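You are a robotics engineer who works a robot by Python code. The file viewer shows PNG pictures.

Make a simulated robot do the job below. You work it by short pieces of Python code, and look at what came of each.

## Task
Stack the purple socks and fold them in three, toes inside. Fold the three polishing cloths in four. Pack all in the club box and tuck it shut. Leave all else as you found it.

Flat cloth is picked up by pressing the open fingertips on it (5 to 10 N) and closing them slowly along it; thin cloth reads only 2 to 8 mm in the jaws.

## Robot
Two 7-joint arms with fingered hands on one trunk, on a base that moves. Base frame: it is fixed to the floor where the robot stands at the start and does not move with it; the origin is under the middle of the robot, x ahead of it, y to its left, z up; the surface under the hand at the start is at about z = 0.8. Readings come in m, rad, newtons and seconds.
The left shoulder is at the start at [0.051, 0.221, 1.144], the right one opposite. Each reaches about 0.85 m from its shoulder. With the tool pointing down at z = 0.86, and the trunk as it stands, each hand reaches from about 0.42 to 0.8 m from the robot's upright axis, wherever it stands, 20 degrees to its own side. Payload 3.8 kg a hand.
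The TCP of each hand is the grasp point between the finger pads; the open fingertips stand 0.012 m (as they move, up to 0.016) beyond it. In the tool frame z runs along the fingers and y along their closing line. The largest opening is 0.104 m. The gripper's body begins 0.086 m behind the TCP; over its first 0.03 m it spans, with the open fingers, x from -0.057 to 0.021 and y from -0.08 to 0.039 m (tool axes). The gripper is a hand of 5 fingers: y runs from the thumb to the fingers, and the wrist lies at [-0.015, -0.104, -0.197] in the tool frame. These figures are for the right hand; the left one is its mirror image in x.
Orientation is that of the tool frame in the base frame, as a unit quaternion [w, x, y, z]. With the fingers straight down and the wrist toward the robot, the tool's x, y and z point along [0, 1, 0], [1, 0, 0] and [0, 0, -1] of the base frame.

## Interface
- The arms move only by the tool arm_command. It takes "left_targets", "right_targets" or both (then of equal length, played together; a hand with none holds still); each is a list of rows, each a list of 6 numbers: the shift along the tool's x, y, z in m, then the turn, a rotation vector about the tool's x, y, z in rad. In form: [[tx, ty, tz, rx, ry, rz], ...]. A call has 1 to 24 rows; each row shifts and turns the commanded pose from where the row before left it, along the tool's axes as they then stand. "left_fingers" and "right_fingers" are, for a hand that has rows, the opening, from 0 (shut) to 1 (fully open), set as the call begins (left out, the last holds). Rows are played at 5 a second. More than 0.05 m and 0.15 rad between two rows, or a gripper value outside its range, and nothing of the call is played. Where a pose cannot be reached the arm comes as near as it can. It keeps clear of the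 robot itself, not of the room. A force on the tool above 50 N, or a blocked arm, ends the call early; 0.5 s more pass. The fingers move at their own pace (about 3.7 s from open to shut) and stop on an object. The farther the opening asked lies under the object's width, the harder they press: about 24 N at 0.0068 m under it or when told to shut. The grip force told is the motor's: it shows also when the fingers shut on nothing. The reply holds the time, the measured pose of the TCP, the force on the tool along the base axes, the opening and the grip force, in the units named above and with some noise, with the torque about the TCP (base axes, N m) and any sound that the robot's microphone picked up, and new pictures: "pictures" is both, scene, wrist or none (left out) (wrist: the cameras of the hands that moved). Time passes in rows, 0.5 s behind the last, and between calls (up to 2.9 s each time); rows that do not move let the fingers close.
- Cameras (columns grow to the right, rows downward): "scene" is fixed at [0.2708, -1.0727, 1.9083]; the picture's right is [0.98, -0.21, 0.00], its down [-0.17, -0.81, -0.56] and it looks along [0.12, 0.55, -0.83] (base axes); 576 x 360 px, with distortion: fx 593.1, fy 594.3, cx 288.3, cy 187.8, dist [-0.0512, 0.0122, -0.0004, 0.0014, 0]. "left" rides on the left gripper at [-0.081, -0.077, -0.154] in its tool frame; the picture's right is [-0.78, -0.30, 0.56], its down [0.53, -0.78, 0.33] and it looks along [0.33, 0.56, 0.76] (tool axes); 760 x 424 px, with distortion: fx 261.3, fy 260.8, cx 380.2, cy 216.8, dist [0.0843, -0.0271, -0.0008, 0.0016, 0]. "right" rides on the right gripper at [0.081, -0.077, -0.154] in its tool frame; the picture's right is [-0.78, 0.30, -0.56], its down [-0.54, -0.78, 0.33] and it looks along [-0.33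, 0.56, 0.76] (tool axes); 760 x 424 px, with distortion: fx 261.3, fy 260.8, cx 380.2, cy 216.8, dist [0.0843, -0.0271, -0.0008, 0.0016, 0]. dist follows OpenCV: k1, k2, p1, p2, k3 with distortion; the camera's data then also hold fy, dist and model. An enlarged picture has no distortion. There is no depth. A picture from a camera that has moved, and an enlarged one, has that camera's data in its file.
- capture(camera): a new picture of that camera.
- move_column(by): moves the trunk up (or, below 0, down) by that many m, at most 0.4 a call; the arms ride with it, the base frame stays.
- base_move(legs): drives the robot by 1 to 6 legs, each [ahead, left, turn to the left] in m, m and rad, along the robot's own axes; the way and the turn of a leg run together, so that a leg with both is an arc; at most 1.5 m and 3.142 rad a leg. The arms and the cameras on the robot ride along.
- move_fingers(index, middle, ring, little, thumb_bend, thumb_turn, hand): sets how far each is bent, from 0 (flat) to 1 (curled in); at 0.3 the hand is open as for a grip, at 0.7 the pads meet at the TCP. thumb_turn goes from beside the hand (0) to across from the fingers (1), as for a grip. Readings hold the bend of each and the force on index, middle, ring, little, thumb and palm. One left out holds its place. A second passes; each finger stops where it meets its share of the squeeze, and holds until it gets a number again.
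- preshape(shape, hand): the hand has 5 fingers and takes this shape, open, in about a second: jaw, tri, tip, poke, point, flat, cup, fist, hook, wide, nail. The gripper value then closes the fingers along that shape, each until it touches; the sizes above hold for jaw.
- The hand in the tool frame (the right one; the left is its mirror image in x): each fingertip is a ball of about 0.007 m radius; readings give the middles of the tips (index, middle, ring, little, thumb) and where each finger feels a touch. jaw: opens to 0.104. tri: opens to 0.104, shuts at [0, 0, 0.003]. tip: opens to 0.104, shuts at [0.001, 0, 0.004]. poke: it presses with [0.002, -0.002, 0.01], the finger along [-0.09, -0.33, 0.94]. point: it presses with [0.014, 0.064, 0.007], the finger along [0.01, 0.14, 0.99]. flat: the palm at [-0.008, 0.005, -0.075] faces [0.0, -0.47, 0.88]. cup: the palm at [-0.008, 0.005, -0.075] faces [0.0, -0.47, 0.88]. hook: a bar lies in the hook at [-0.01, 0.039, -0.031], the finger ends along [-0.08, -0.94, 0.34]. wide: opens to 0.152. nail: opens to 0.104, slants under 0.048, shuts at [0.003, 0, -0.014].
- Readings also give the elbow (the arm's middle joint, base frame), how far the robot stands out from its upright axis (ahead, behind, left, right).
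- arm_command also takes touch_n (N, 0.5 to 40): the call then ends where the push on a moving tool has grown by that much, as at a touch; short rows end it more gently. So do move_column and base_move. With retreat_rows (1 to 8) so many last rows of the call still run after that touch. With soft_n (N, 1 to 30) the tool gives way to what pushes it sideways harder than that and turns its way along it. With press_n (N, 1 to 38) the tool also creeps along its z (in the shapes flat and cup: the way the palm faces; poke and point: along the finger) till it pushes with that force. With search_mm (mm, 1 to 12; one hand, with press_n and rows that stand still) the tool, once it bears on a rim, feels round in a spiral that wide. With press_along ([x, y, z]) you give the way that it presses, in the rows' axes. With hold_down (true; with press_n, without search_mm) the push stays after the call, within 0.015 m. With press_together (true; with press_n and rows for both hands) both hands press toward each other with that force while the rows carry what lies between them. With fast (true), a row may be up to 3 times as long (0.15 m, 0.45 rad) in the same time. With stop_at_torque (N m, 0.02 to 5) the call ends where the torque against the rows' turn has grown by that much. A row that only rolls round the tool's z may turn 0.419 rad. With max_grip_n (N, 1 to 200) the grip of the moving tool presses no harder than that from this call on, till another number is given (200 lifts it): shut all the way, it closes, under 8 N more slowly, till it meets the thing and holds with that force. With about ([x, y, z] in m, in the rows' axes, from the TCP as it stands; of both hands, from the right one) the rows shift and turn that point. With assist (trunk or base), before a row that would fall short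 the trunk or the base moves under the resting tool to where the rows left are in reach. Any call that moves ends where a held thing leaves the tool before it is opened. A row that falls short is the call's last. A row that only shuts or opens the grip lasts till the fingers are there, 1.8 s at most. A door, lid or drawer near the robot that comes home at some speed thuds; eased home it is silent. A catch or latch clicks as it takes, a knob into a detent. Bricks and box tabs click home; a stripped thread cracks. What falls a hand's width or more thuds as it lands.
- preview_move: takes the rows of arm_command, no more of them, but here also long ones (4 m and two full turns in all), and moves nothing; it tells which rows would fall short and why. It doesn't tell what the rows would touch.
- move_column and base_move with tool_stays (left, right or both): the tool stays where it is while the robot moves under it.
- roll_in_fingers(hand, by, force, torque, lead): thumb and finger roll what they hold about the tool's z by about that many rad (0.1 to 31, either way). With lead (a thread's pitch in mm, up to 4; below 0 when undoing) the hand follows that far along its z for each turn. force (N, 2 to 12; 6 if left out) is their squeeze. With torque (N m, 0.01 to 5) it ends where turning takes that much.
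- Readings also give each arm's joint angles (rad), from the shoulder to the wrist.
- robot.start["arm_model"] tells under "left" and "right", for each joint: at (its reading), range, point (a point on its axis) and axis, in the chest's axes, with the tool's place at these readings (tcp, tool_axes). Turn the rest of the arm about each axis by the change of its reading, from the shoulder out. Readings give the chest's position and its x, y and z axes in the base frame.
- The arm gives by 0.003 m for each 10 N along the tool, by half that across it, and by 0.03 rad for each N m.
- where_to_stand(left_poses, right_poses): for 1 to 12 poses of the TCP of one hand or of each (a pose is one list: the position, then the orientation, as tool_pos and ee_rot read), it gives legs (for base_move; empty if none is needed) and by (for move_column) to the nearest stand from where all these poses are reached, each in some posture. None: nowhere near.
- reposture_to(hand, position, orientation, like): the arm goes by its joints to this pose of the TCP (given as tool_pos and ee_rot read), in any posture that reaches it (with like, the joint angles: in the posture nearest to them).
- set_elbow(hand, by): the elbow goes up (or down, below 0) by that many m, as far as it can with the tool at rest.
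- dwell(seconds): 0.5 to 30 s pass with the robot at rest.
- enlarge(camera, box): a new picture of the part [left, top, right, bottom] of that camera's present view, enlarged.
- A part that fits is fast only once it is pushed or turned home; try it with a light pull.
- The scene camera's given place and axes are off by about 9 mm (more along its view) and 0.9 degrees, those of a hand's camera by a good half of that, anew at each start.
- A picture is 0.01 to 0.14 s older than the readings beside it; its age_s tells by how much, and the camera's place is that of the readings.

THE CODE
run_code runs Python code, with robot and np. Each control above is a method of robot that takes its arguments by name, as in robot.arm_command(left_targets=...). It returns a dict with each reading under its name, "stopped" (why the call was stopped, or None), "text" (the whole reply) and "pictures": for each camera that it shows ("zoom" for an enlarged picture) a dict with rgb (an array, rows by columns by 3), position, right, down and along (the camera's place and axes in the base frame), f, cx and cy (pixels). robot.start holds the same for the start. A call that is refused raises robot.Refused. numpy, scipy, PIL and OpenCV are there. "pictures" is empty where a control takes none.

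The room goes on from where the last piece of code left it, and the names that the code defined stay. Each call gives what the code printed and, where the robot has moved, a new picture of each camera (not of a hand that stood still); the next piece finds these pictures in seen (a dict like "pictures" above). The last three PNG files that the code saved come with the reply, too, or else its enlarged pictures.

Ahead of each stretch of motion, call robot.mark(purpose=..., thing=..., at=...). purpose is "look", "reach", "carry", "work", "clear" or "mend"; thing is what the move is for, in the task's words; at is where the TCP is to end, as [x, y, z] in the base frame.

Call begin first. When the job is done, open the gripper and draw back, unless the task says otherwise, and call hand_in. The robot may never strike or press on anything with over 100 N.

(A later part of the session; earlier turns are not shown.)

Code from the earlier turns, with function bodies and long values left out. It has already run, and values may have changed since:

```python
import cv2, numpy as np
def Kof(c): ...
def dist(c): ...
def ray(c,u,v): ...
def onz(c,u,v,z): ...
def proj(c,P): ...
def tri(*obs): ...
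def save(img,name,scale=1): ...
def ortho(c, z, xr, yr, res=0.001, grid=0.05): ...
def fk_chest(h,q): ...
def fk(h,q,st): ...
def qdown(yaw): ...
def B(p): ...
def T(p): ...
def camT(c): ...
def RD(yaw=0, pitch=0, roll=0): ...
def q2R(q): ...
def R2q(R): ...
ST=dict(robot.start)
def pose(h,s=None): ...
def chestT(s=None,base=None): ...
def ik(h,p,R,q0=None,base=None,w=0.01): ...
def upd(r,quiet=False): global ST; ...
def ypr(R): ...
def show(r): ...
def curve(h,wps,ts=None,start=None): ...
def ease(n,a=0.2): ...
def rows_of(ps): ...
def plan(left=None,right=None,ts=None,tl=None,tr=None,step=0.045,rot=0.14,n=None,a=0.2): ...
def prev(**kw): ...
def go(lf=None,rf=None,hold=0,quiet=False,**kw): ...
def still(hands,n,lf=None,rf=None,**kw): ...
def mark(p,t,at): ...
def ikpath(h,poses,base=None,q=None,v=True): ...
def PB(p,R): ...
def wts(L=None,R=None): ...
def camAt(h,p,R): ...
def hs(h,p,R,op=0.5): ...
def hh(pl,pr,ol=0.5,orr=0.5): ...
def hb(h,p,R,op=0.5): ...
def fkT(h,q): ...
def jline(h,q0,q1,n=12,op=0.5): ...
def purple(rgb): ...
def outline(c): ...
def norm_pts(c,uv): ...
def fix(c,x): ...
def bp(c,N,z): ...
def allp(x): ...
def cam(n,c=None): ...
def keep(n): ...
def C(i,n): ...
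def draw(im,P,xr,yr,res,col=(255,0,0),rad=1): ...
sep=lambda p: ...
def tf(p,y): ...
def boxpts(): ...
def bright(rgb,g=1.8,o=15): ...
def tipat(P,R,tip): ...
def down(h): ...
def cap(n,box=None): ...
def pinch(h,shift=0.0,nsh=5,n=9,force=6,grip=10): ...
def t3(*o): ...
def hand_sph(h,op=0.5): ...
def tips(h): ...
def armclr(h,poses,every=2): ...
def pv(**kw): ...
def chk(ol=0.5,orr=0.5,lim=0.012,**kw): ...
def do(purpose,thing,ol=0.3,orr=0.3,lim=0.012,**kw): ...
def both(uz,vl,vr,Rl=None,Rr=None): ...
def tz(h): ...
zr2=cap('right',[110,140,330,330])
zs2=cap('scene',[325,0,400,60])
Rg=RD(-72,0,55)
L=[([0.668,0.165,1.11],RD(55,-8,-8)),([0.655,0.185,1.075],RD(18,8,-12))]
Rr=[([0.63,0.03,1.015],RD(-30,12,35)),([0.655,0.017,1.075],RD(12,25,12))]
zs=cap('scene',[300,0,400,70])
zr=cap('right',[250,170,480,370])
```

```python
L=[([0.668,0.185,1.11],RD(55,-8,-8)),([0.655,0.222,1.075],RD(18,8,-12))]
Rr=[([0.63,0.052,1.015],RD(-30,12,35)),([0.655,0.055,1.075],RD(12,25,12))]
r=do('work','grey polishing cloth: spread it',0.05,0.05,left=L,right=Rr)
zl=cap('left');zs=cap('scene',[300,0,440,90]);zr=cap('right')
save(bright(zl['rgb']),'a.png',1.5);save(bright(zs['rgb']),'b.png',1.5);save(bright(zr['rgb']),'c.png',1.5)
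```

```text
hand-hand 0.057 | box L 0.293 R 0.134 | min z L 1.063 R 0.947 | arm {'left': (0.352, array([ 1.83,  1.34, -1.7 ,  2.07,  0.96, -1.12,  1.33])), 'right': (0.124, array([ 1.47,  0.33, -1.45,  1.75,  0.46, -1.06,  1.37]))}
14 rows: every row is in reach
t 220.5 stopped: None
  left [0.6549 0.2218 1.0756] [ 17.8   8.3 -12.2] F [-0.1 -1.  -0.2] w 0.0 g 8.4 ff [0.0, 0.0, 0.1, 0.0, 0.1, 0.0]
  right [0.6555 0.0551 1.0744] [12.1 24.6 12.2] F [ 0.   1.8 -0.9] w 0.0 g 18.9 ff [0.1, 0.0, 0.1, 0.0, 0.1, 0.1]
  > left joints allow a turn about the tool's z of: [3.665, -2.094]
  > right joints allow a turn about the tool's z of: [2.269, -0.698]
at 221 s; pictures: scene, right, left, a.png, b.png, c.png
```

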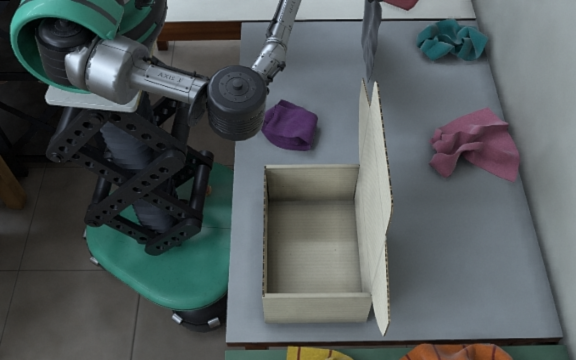

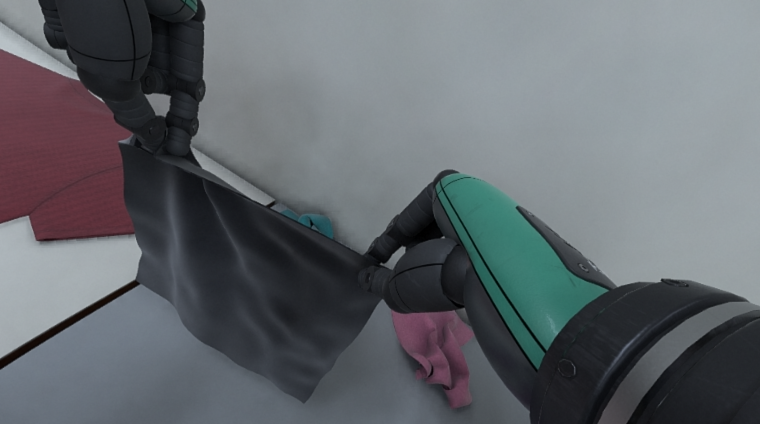

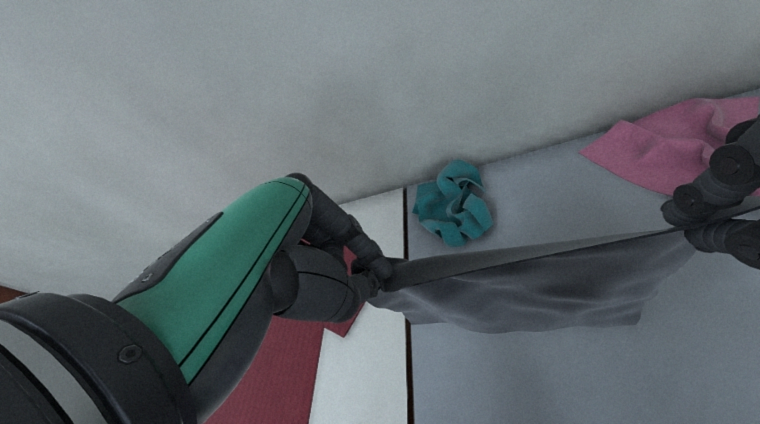

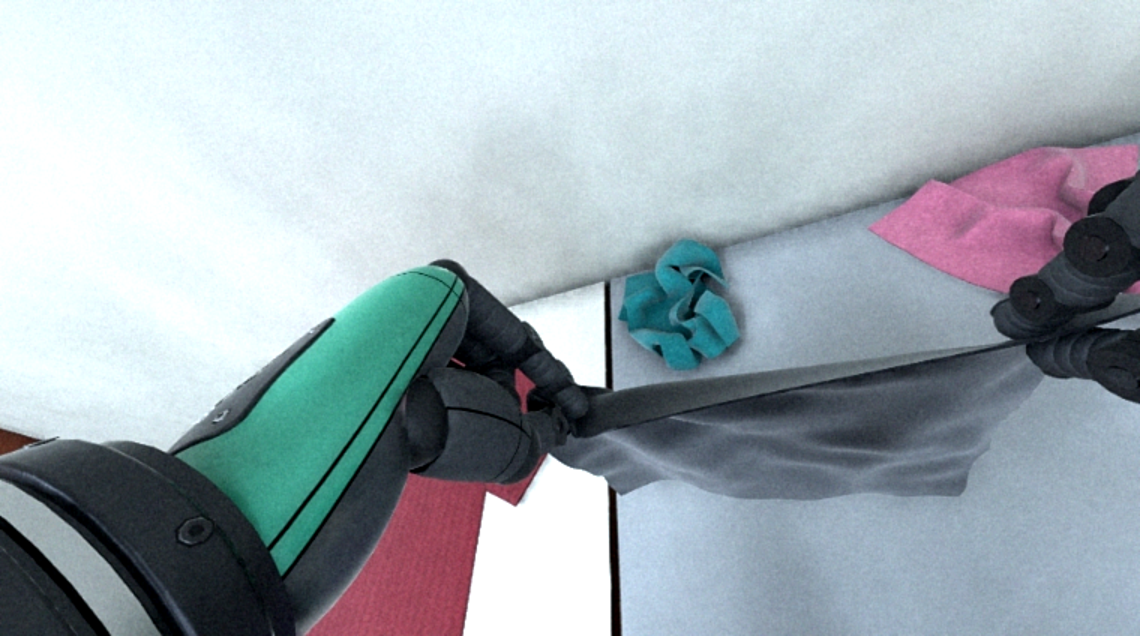

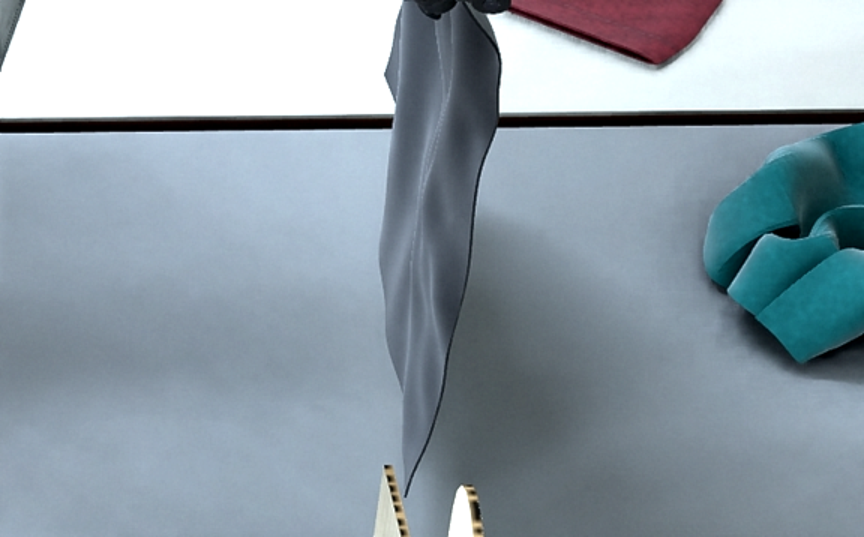

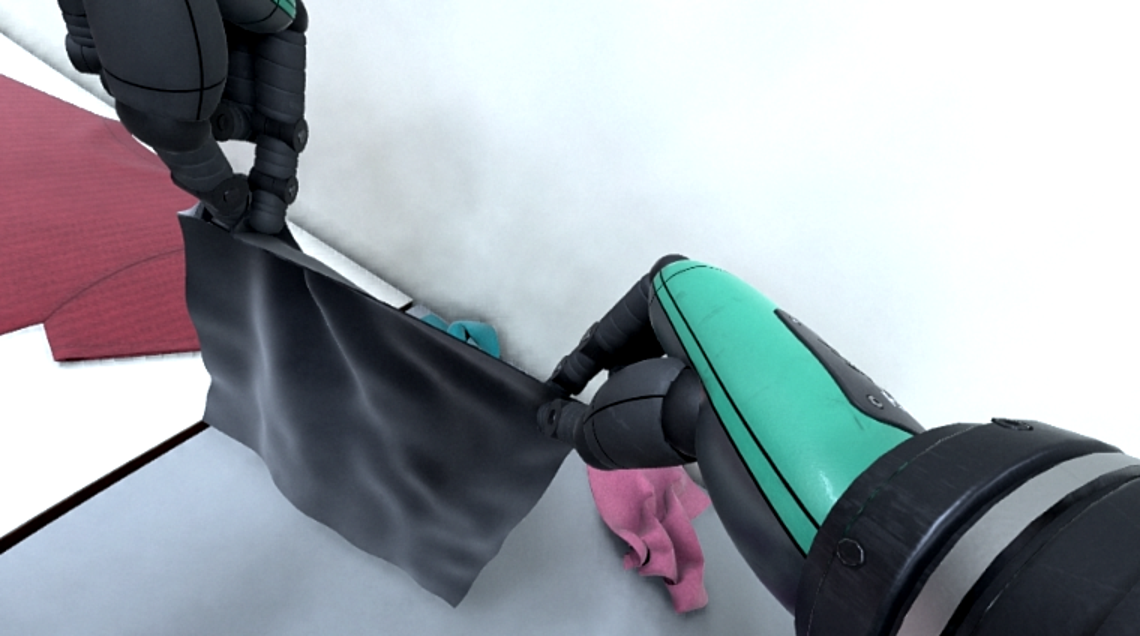

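```python
print('BR',t3((zs,1.5,405,497),(zr,1.5,455,607),(zl,1.5,963,495)))
print('BL',t3((zs,1.5,385,75),(zr,1.5,203,420),(zl,1.5,620,493)))
print('BR sl',t3((zs,1.5,405,497),(zl,1.5,963,495)),'BL sl',t3((zs,1.5,385,75),(zl,1.5,620,493)))
print('P',t3((zr,1.5,178,213),(zl,1.5,549,455)))
print(tips('left'),tips('right'))
a=cap('right',[80,90,260,220]);b=cap('left',[330,230,470,330]);c=cap('left',[620,160,760,280])
save(bright(a['rgb'],2.4),'a.png',1.2);save(bright(b['rgb'],2.4),'b.png',1.2);save(bright(c['rgb'],2.4),'c.png',1.2)
```

```text
BR (array([0.6626, 0.0283, 0.8362]), [0.0016, 0.0051, 0.0048])
BL (array([0.6699, 0.2735, 0.8505]), [0.0023, 0.0037, 0.0037])
BR sl (array([0.6612, 0.0251, 0.8372]), [0.002, 0.002]) BL sl (array([0.6695, 0.2715, 0.85  ]), [0.0024, 0.0024])
P (array([0.6256, 0.2284, 1.0772]), [0.0031, 0.0031])
[[0.6565 0.2189 1.0743]
 [0.6499 0.229  1.0725]] [[0.6624 0.0587 1.073 ]
 [0.6513 0.0525 1.0676]]
at 223 s; pictures: a.png, b.png, c.png
```

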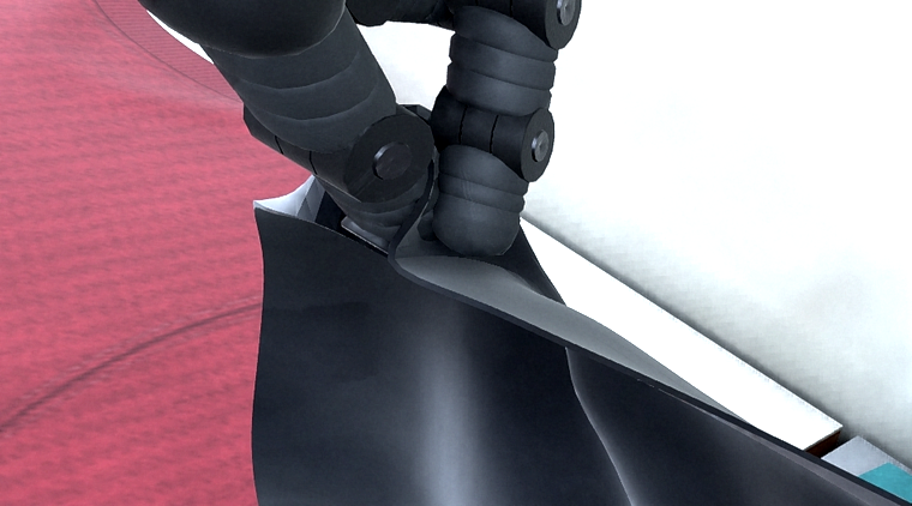

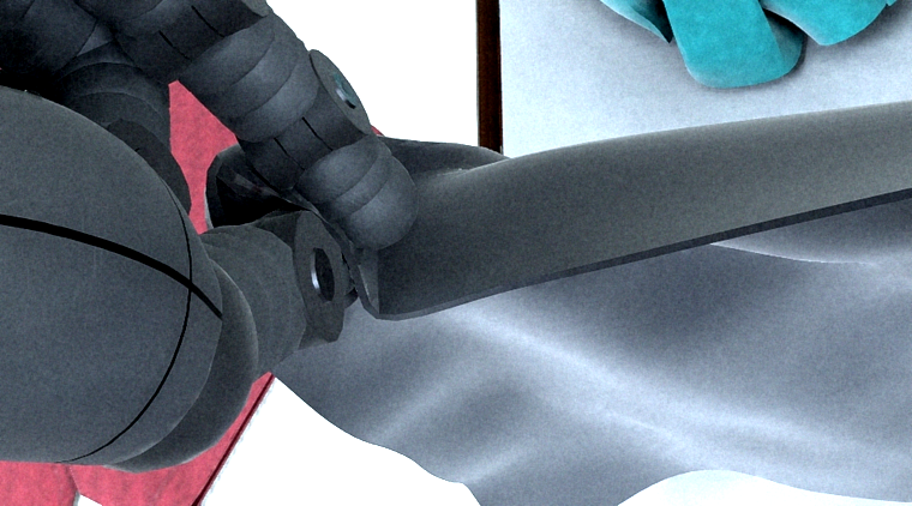

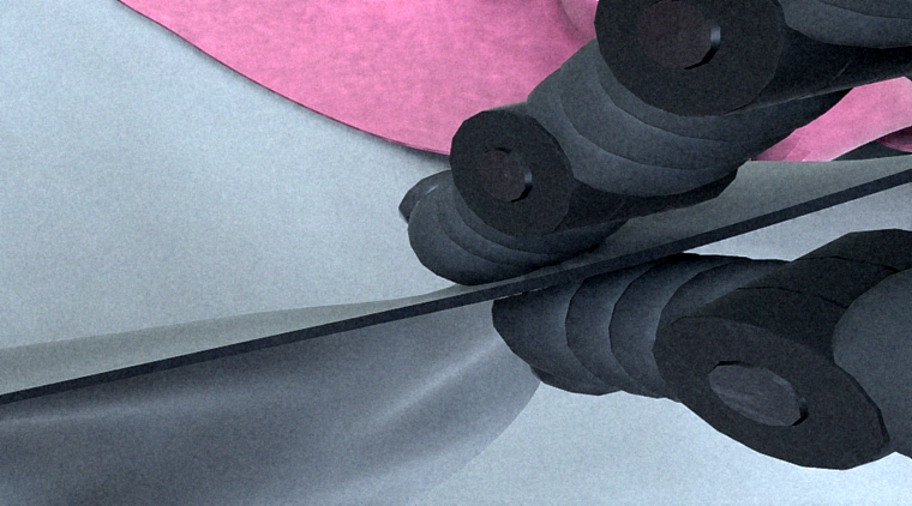

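```python
uz=[(0.672,1.022),(0.722,0.98),(0.775,0.93),(0.788,0.905),(0.75,0.893)]
Rl=RD(18,12,-12);Rr_=RD(12,27,12)
L=[([u,0.221,z-0.008],Rl) for u,z in uz];Rr=[([u,0.056,z],Rr_) for u,z in uz]
r=do('work','grey polishing cloth: first fold',0.05,0.05,left=L,right=Rr,step=0.018)
zl=cap('left');zs=cap('scene',[330,0,450,100]);zr=cap('right')
save(bright(zl['rgb']),'a.png',1.5);save(bright(zs['rgb']),'b.png',1.5);save(bright(zr['rgb']),'c.png',1.5)
```

```text
hand-hand 0.045 | box L 0.294 R 0.098 | min z L 0.872 R 0.878 | arm {'left': (0.367, array([ 1.52,  0.98, -1.91,  1.56,  0.5 , -0.7 ,  1.71])), 'right': (0.063, array([ 1.2 ,  0.09, -1.55,  1.07,  0.09, -0.56,  1.48]))}
22 rows: every row is in reach
t 227.9 stopped: None
  left [0.7499 0.2213 0.8845] [ 18.   11.8 -12. ] F [ 0.2 -1.6  0.2] w 0.0 g 11.4 ff [0.0, 0.1, 0.1, 0.0, 0.0, 0.0]
  right [0.7504 0.0547 0.8938] [11.9 27.3 12.1] F [ 0.4  2.7 -0.8] w 0.0 g 17.6 ff [0.0, 0.0, 0.0, 0.0, 0.0, 0.1]
  > left joints allow a turn about the tool's z of: [1.92, -1.92]
  > right joints allow a turn about the tool's z of: [1.222, -1.222]
at 228 s; pictures: scene, right, left, a.png, b.png, c.png
```

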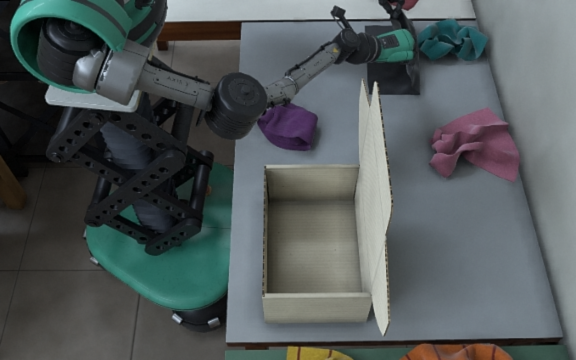

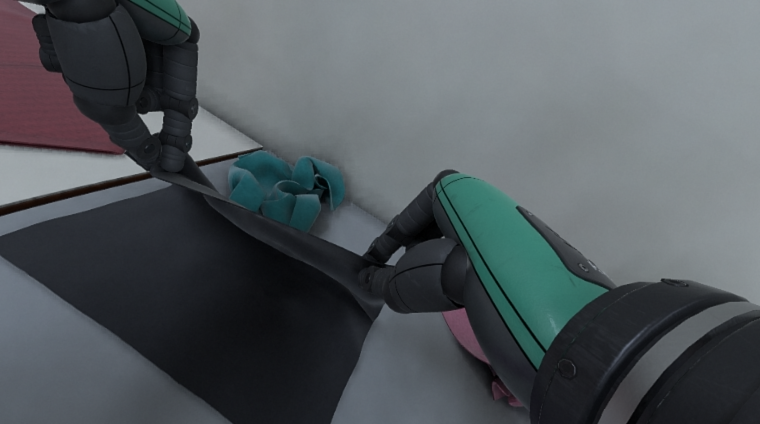

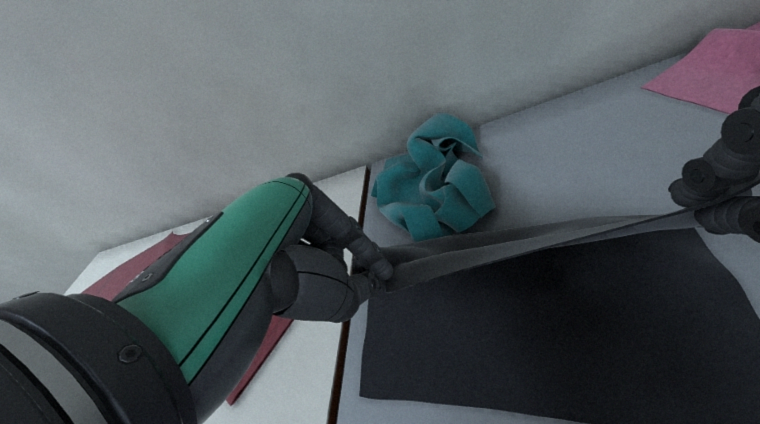

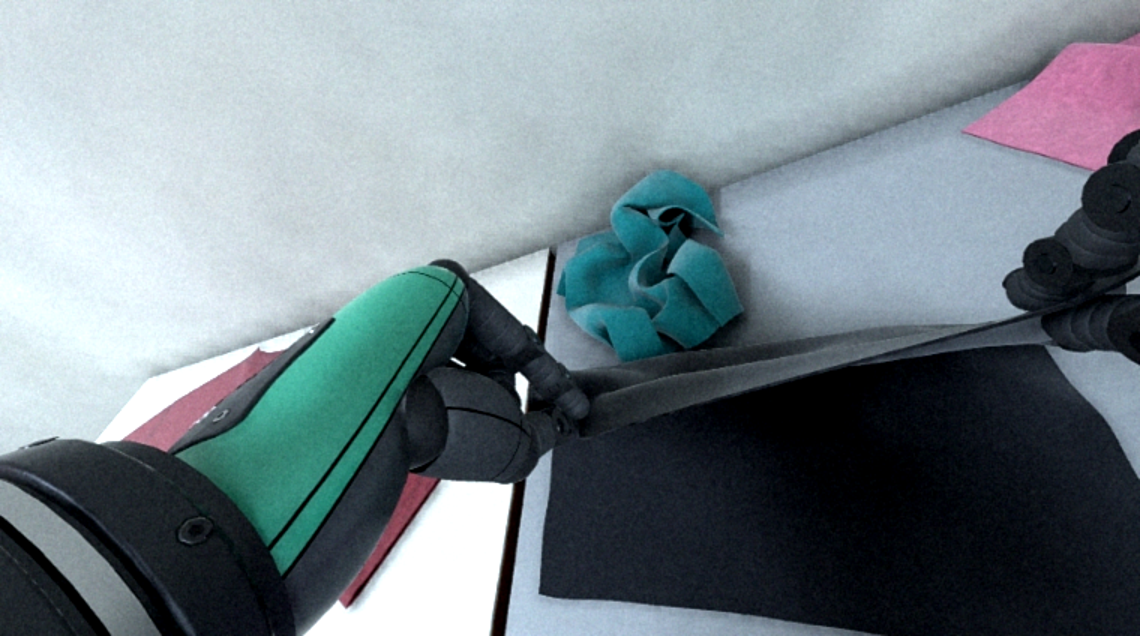

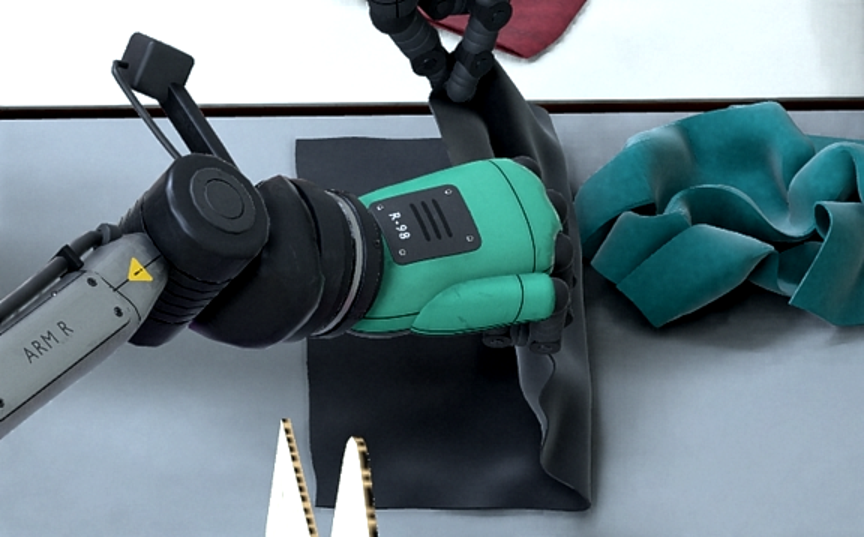

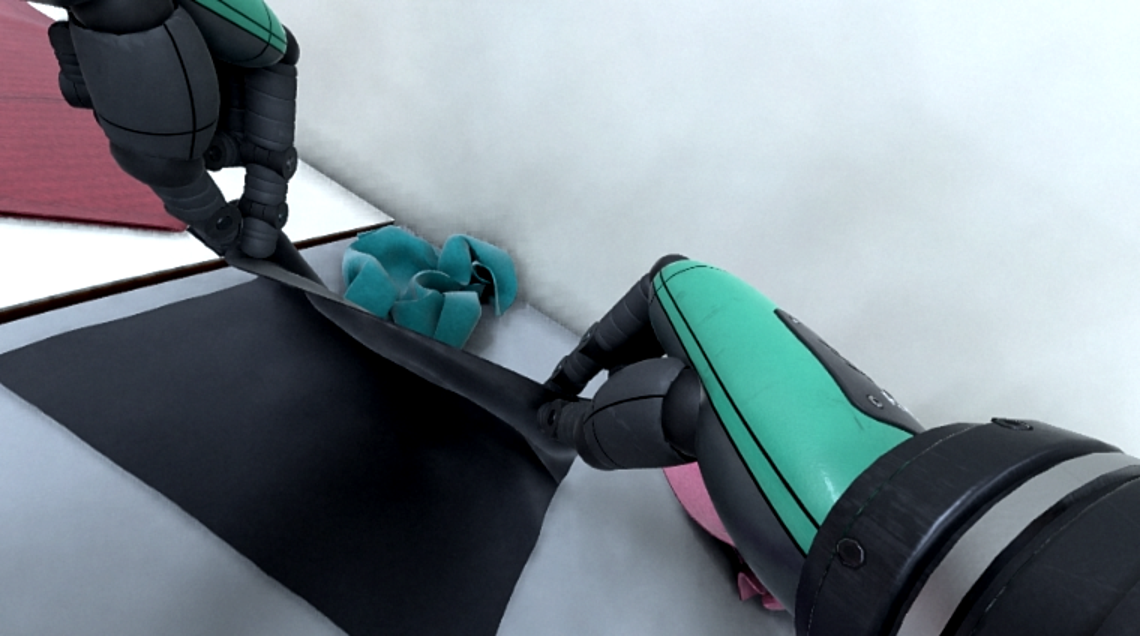

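```python
print('BL',t3((zs,1.5,295,140),(zl,1.5,540,595)), onz(zs,295/1.5,140/1.5,0.802),onz(zl,540/1.5,595/1.5,0.802))
print('BR',onz(zs,317/1.5,507/1.5,0.802), 'fold R',onz(zs,591/1.5,505/1.5,0.805),'fold L',onz(zs,550/1.5,118/1.5,0.815))
print('edge l',onz(zl,880/1.5,633/1.5,0.802),'edge r',onz(zr,345/1.5,633/1.5,0.802),onz(zr,2/1.5,385/1.5,0.802),onz(zr,497/1.5,633/1.5,0.802))
for h in ('left','right'): print(h,tips(h),proj(zs,tips(h))*1.5)
```

```text
BL (array([0.6818, 0.2669, 0.8086]), [0.0001, 0.0001]) [0.6831 0.2745 0.802 ] [0.6823 0.2707 0.802 ]
BR [0.6741 0.0211 0.802 ] fold R [0.8017 0.0183 0.805 ] fold L [0.8119 0.2744 0.815 ]
edge l [0.6765 0.12   0.802 ] edge r [0.672  0.0844 0.802 ] [0.6777 0.2611 0.802 ] [0.7013 0.027  0.802 ]
left [[0.7507 0.2179 0.8824]
 [0.744  0.2286 0.8819]] [[460.7912  88.1159]
 [444.4536  74.1826]]
right [[0.7574 0.0583 0.8927]
 [0.7466 0.0522 0.8868]] [[516.3233 306.4382]
 [491.7034 325.8575]]
at 228 s; pictures: none, as the robot has not moved
```

```python
L=[([0.72,0.221,0.858],RD(18,12,-12)),([0.704,0.221,0.828],RD(18,12,-12))]
Rr=[([0.708,0.056,0.862],RD(12,34,12)),([0.688,0.056,0.826],RD(12,40,12))]
r=do('work','grey polishing cloth: first fold',0.05,0.05,left=L,right=Rr,step=0.016)
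zs=cap('scene',[330,0,450,100]);zl=cap('left');zr=cap('right')
save(bright(zl['rgb']),'a.png',1.5);save(bright(zs['rgb']),'b.png',1.5);save(bright(zr['rgb']),'c.png',1.5)
```

```text
hand-hand 0.049 | box L 0.292 R 0.100 | min z L 0.815 R 0.810 | arm {'left': (0.367, array([ 1.37,  1.03, -1.9 ,  1.64,  0.25, -0.72,  1.91])), 'right': (0.064, array([ 0.88,  0.16, -1.5 ,  1.18, -0.76, -0.63,  1.97]))}
8 rows: every row is in reach
t 230.7 stopped: None
  left [0.7043 0.2214 0.8283] [ 17.9  12.1 -11.6] F [-0.  -0.4 -0.4] w 0.0 g 9.1 ff [0.0, 0.0, 0.0, 0.0, 0.1, 0.0]
  right [0.6878 0.0564 0.826 ] [12.  39.7 11.6] F [-0.   1.1 -0.5] w 0.0 g 18.4 ff [0.1, 0.1, 0.0, 0.0, 0.0, 0.0]
  > left joints allow a turn about the tool's z of: [2.443, -2.618]
  > right joints allow a turn about the tool's z of: [1.222, -0.698]
at 231 s; pictures: scene, right, left, a.png, b.png, c.png
```

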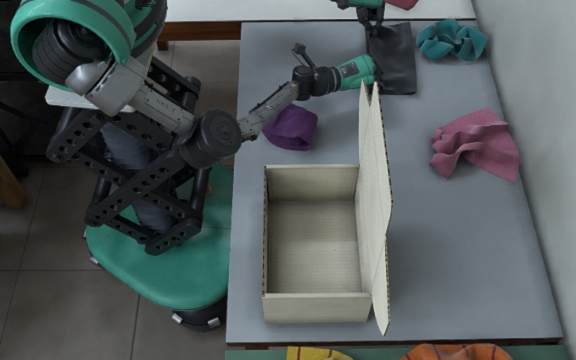

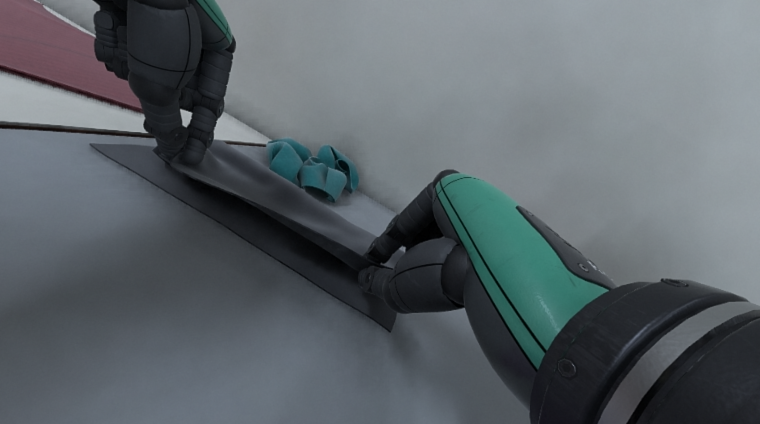

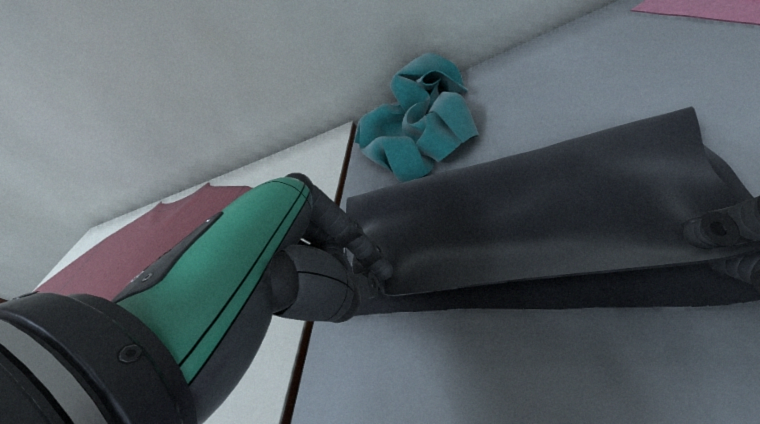

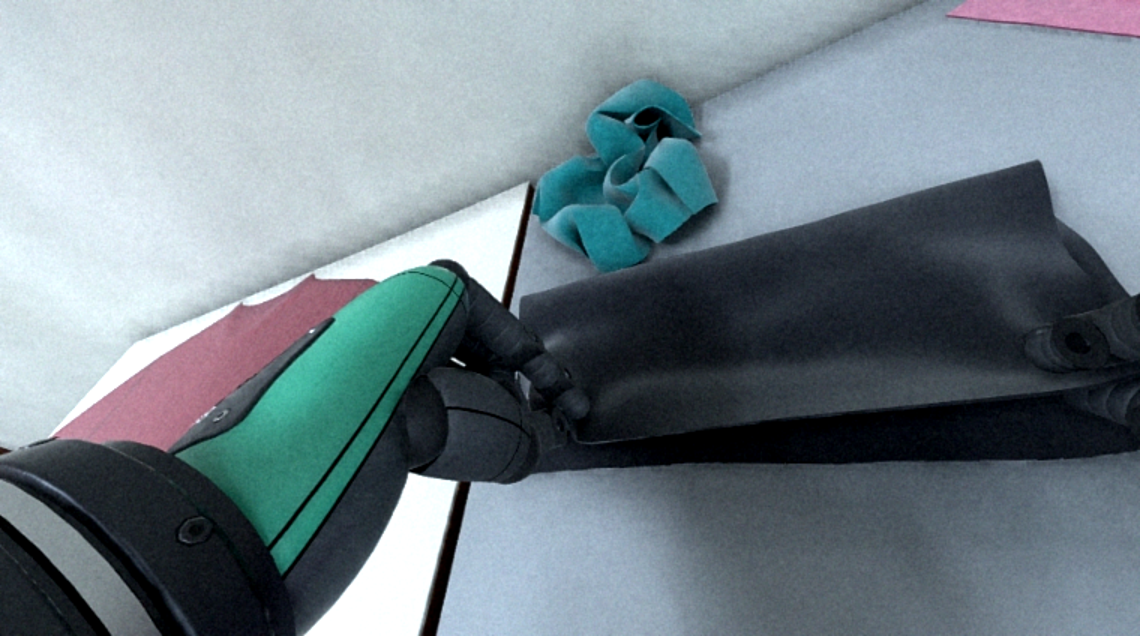

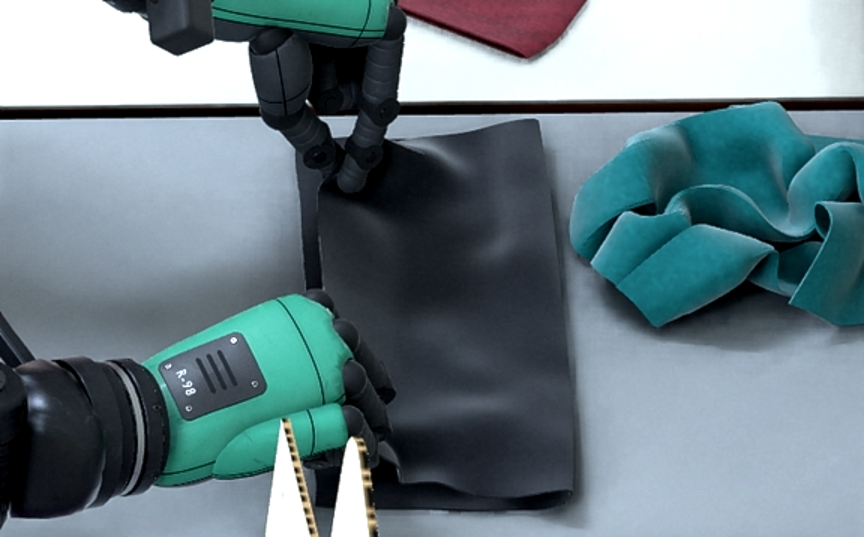

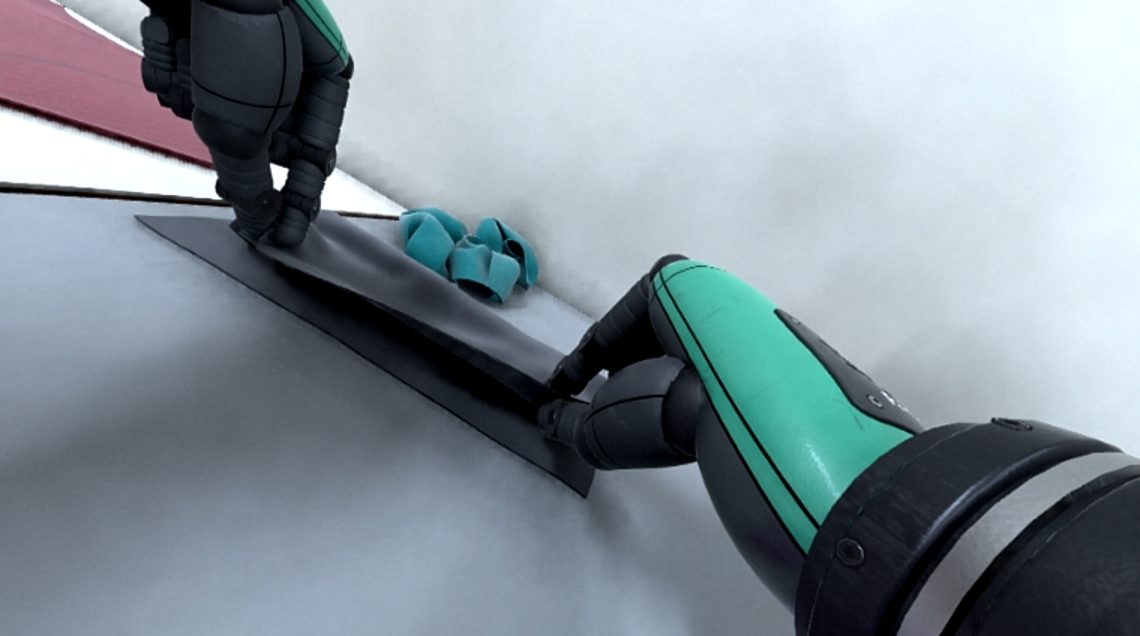

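```python
mark('clear','grey polishing cloth',[0.67,0.056,0.86])
r=still(['left','right'],3,lf=0.33,rf=0.3)
L=[([0.70,0.223,0.865],RD(14,12,-10)),([0.715,0.17,0.895],RD(-35,6,5)),([0.735,0.075,0.875],RD(-85,0,18))]
Rr=[([0.655,0.054,0.85],RD(12,40,12)),([0.60,0.0,0.90],RD(5,40,15)),([0.565,-0.05,0.925],RD(0,38,18))]
ikpath('left',L);ikpath('right',Rr)
r=do('reach','grey polishing cloth: its right end',0.45,0.3,left=L,right=Rr,lf=0.44)
zs=cap('scene',[330,0,450,100]);zl=cap('left');zr=cap('right')
save(bright(zl['rgb']),'a.png',1.5);save(bright(zs['rgb']),'b.png',1.5);save(bright(zr['rgb']),'c.png',1.5)
```

```text
t 232.3 stopped: None
  left [0.7044 0.2216 0.8285] [ 18.   12.1 -11.7] F [-0.   0.1 -0.2] w 0.035 g 0.1 ff [0.0, 0.0, 0.1, 0.0, 0.0, 0.0]
  right [0.6879 0.0562 0.8265] [12.  39.7 11.6] F [-0.3  0.5  0.4] w 0.0312 g 0.1 ff [0.0, 0.0, 0.0, 0.0, 0.0, 0.0]
  > left joints allow a turn about the tool's z of: [2.443, -2.618]
  > right joints allow a turn about the tool's z of: [1.222, -0.698]
left [0.7   0.223 0.865] [ 14.  12. -10.] err 0.0000 0.000 [ 1.48  1.1  -1.93  1.73  0.36 -0.72  1.75] elb [0.32 0.42 1.19] wr [0.55 0.24 1.03]
left [0.715 0.17  0.895] [-35.   6.   5.] err 0.0001 0.001 [ 1.55  1.   -1.85  1.54  1.33 -0.47  0.15] elb [0.35 0.4  1.2 ] wr [0.61 0.24 1.08]
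left [0.735 0.075 0.875] [-85.  -0.  18.] err 0.0001 0.000 [ 1.3   0.67 -1.48  1.15  1.86 -0.78 -1.26] elb [0.4  0.32 1.14] wr [0.68 0.17 1.07]
right [0.655 0.054 0.85 ] [12. 40. 12.] err 0.0000 0.000 [ 0.86  0.25 -1.49  1.42 -0.66 -0.73  1.83] elb [ 0.32 -0.32  1.02] wr [ 0.47 -0.04  0.93]
right [0.6 0.  0.9] [ 5. 40. 15.] err 0.0000 0.000 [ 0.82  0.5  -1.47  1.85 -0.58 -0.96  1.74] elb [ 0.29 -0.39  1.03] wr [ 0.41 -0.08  0.98]
right [ 0.565 -0.05   0.925] [ 0. 38. 18.] err 0.0000 0.000 [ 0.79  0.69 -1.44  2.1  -0.54 -1.04  1.75] elb [ 0.26 -0.43  1.04] wr [ 0.37 -0.13  1.  ]
hand-hand 0.092 | box L 0.231 R 0.083 | min z L 0.811 R 0.802 | arm {'left': (0.317, array([ 1.41,  0.67, -1.66,  1.15,  2.01, -0.71, -1.3 ])), 'right': (0.064, array([ 0.79,  0.69, -1.44,  2.1 , -0.54, -1.04,  1.75]))}
19 rows: every row is in reach
t 236.4 stopped: None
  left [0.7347 0.0752 0.875 ] [-85.2   0.3  18.1] F [-0.   0.5 -0.1] w 0.0434 g 0.1 ff [0.0, 0.0, 0.0, 0.0, 0.1, 0.1]
  right [ 0.5649 -0.0507  0.9241] [ 0.2 38.1 18. ] F [-0.2  0.4 -0.3] w 0.0308 g 0.1 ff [0.0, 0.0, 0.0, 0.0, 0.1, 0.0]
  > left joints allow a turn about the tool's z of: [0.873, -0.349]
  > right joints allow a turn about the tool's z of: [2.094, -5.76]
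at 236 s; pictures: scene, right, left, a.png, b.png, c.png
```

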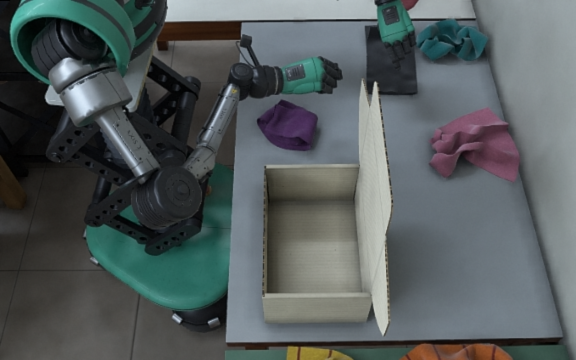

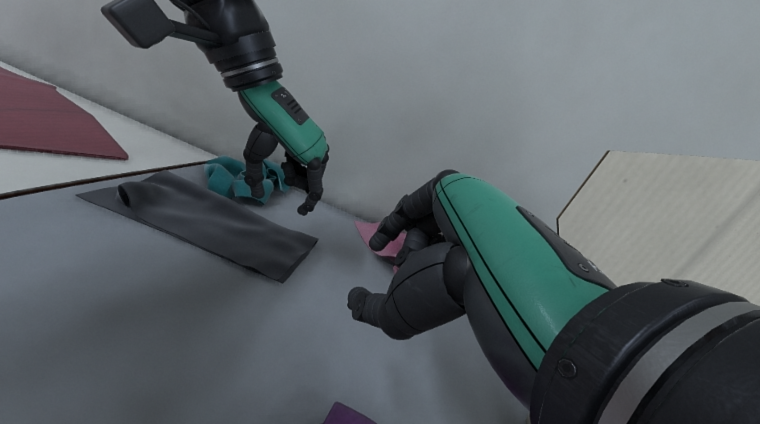

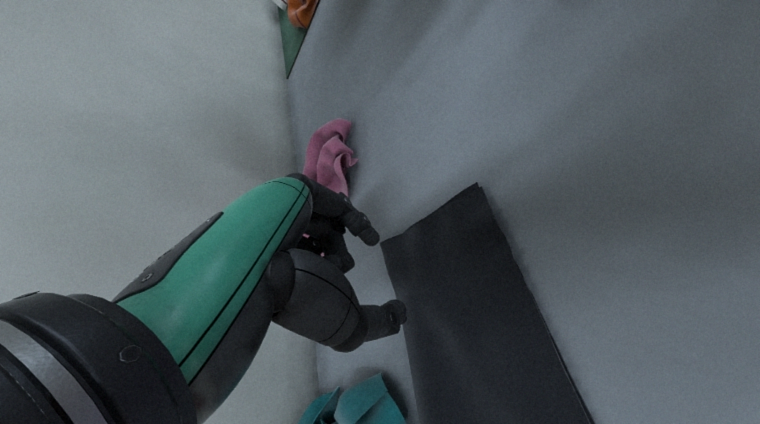

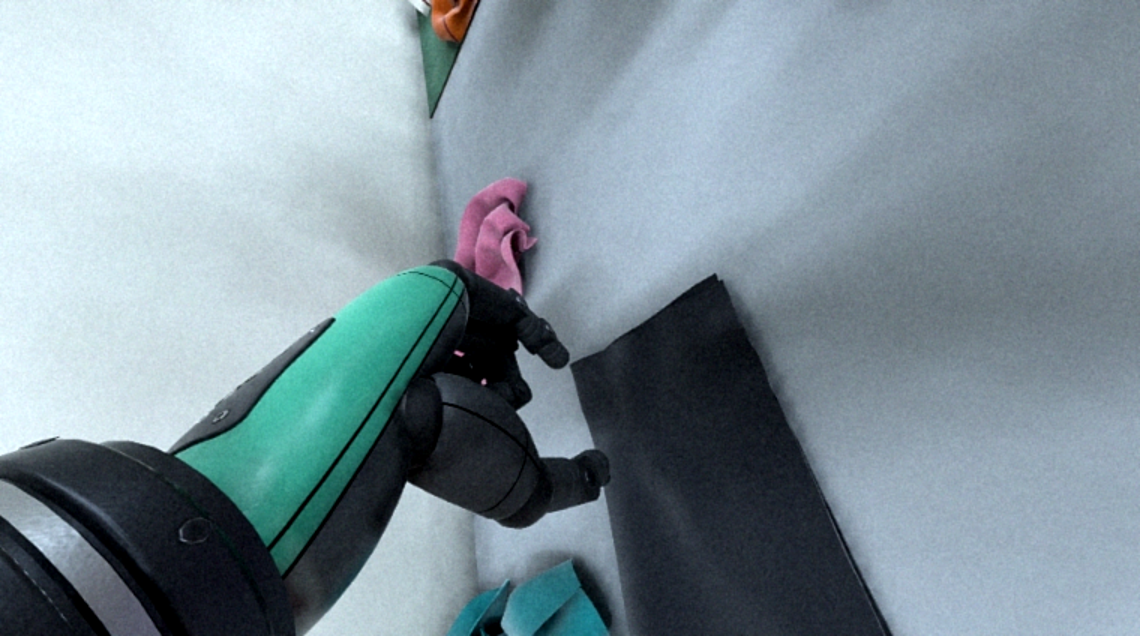

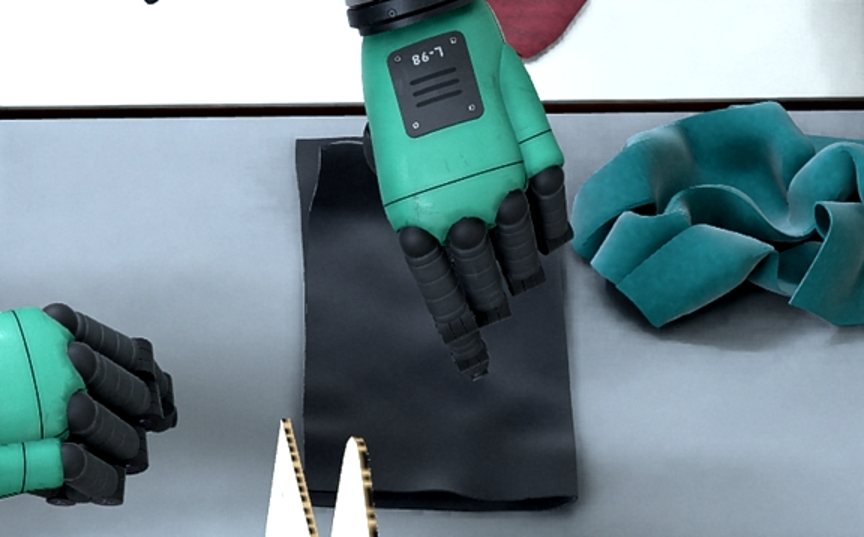

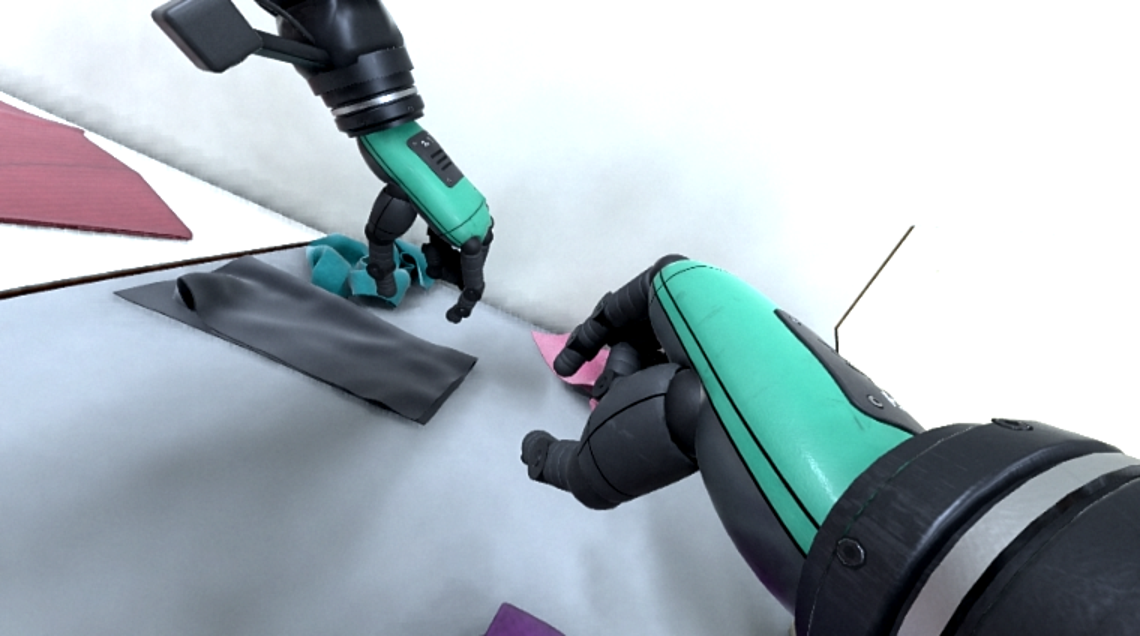

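```python
a=cap('right',[65,160,195,240]);b=cap('scene',[360,10,405,55]);c=cap('left',[360,160,520,290])
save(bright(a['rgb'],2.2),'a.png',1.5);save(bright(b['rgb'],2.6),'b.png',1.5);save(bright(c['rgb'],2.6),'c.png',1.5)
```

```text
at 236 s; pictures: a.png, b.png, c.png
```

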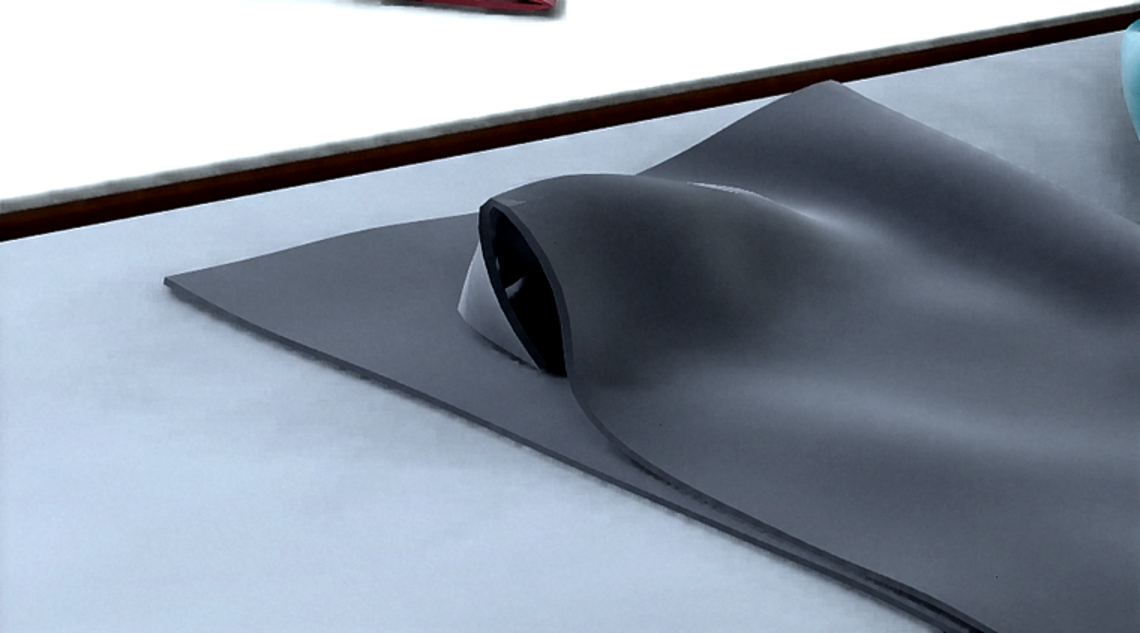

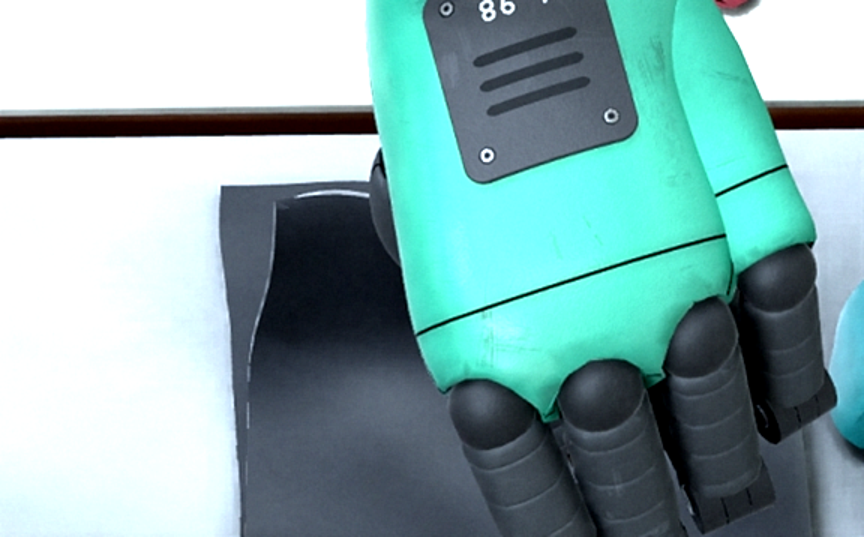

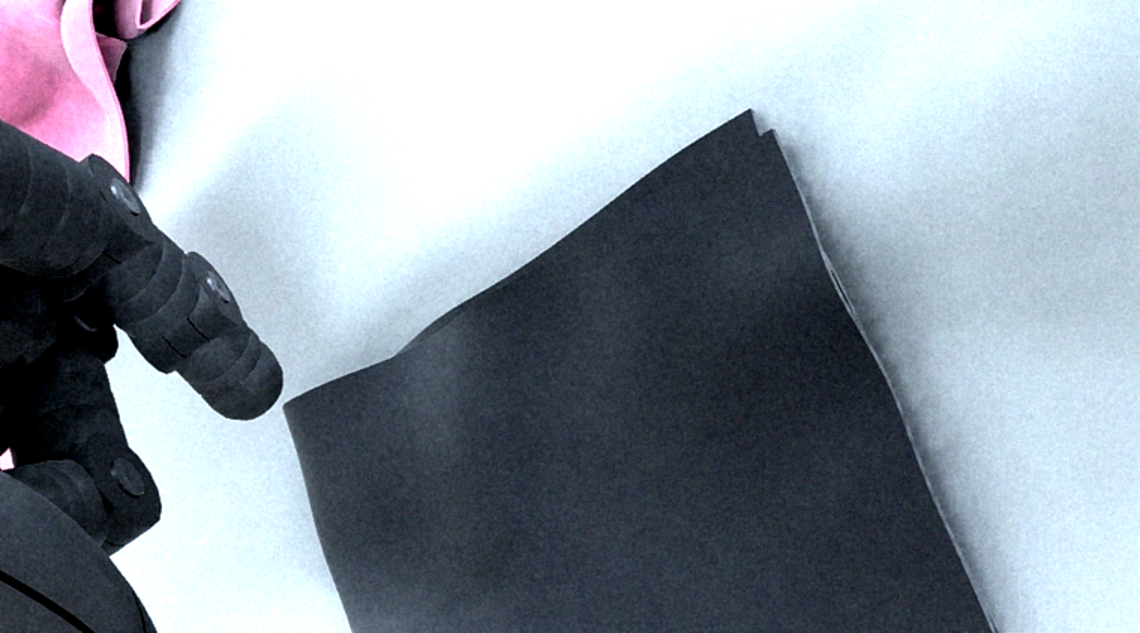

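```python
top=t3((a,1.5,490,200),(b,1.5,275,203));print(top)
print('BL',t3((a,1.5,165,280),(b,1.5,221,186)))
def onu(c,x,y,u):
    o,d=ray(c,x,y);return o+d*(u-o[0])/d[0]
for nm,x,y in(('top',490,200),('foot',545,372),('r1',545,260),('r2',568,350),('r3',590,415),('r4',630,460),('l1',482,240),('l2',505,320)):
    print(nm,onu(a,x/1.5,y/1.5,top[0][0]),onz(a,x/1.5,y/1.5,0.804))
print(onz(a,460/1.5,310/1.5,0.804),onz(a,165/1.5,280/1.5,0.802))
for x,y in((275,203),(270,270),(260,320),(250,365),(246,450)): print(onz(b,x/1.5,y/1.5,0.805))
print(np.array(ST['left_fingertips']))
```

```text
(array([0.6902, 0.2417, 0.8292]), [0.0023, 0.0023])
BL (array([0.684 , 0.2813, 0.7994]), [0.002, 0.002])
top [0.6902 0.2435 0.8307] [0.7322 0.2813 0.804 ]
foot [0.6902 0.2321 0.8068] [0.6941 0.2354 0.804 ]
r1 [0.6902 0.2344 0.8249] [0.7221 0.2621 0.804 ]
r2 [0.6902 0.2292 0.8119] [0.7015 0.2389 0.804 ]
r3 [0.6902 0.2246 0.8027] [0.6885 0.2231 0.804 ]
r4 [0.6902 0.2176 0.798 ] [0.6821 0.2111 0.804 ]
l1 [0.6902 0.2439 0.8239] [0.7204 0.2711 0.804 ]
l2 [0.6902 0.239  0.8125] [0.7025 0.2499 0.804 ]
[0.7004 0.255  0.804 ] [0.6822 0.281  0.802 ]
[0.695  0.2659 0.805 ]
[0.692  0.2434 0.805 ]
[0.6884 0.2269 0.805 ]
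[0.685  0.2121 0.805 ]
[0.6819 0.1847 0.805 ]
[[-0.0002  0.0302  0.0037]
 [ 0.0086 -0.0038 -0.0461]
 [ 0.0249 -0.0073 -0.0558]
 [ 0.0359 -0.0082 -0.0615]
 [-0.0004 -0.0311  0.0026]]
at 236 s; pictures: none, as the robot has not moved
```

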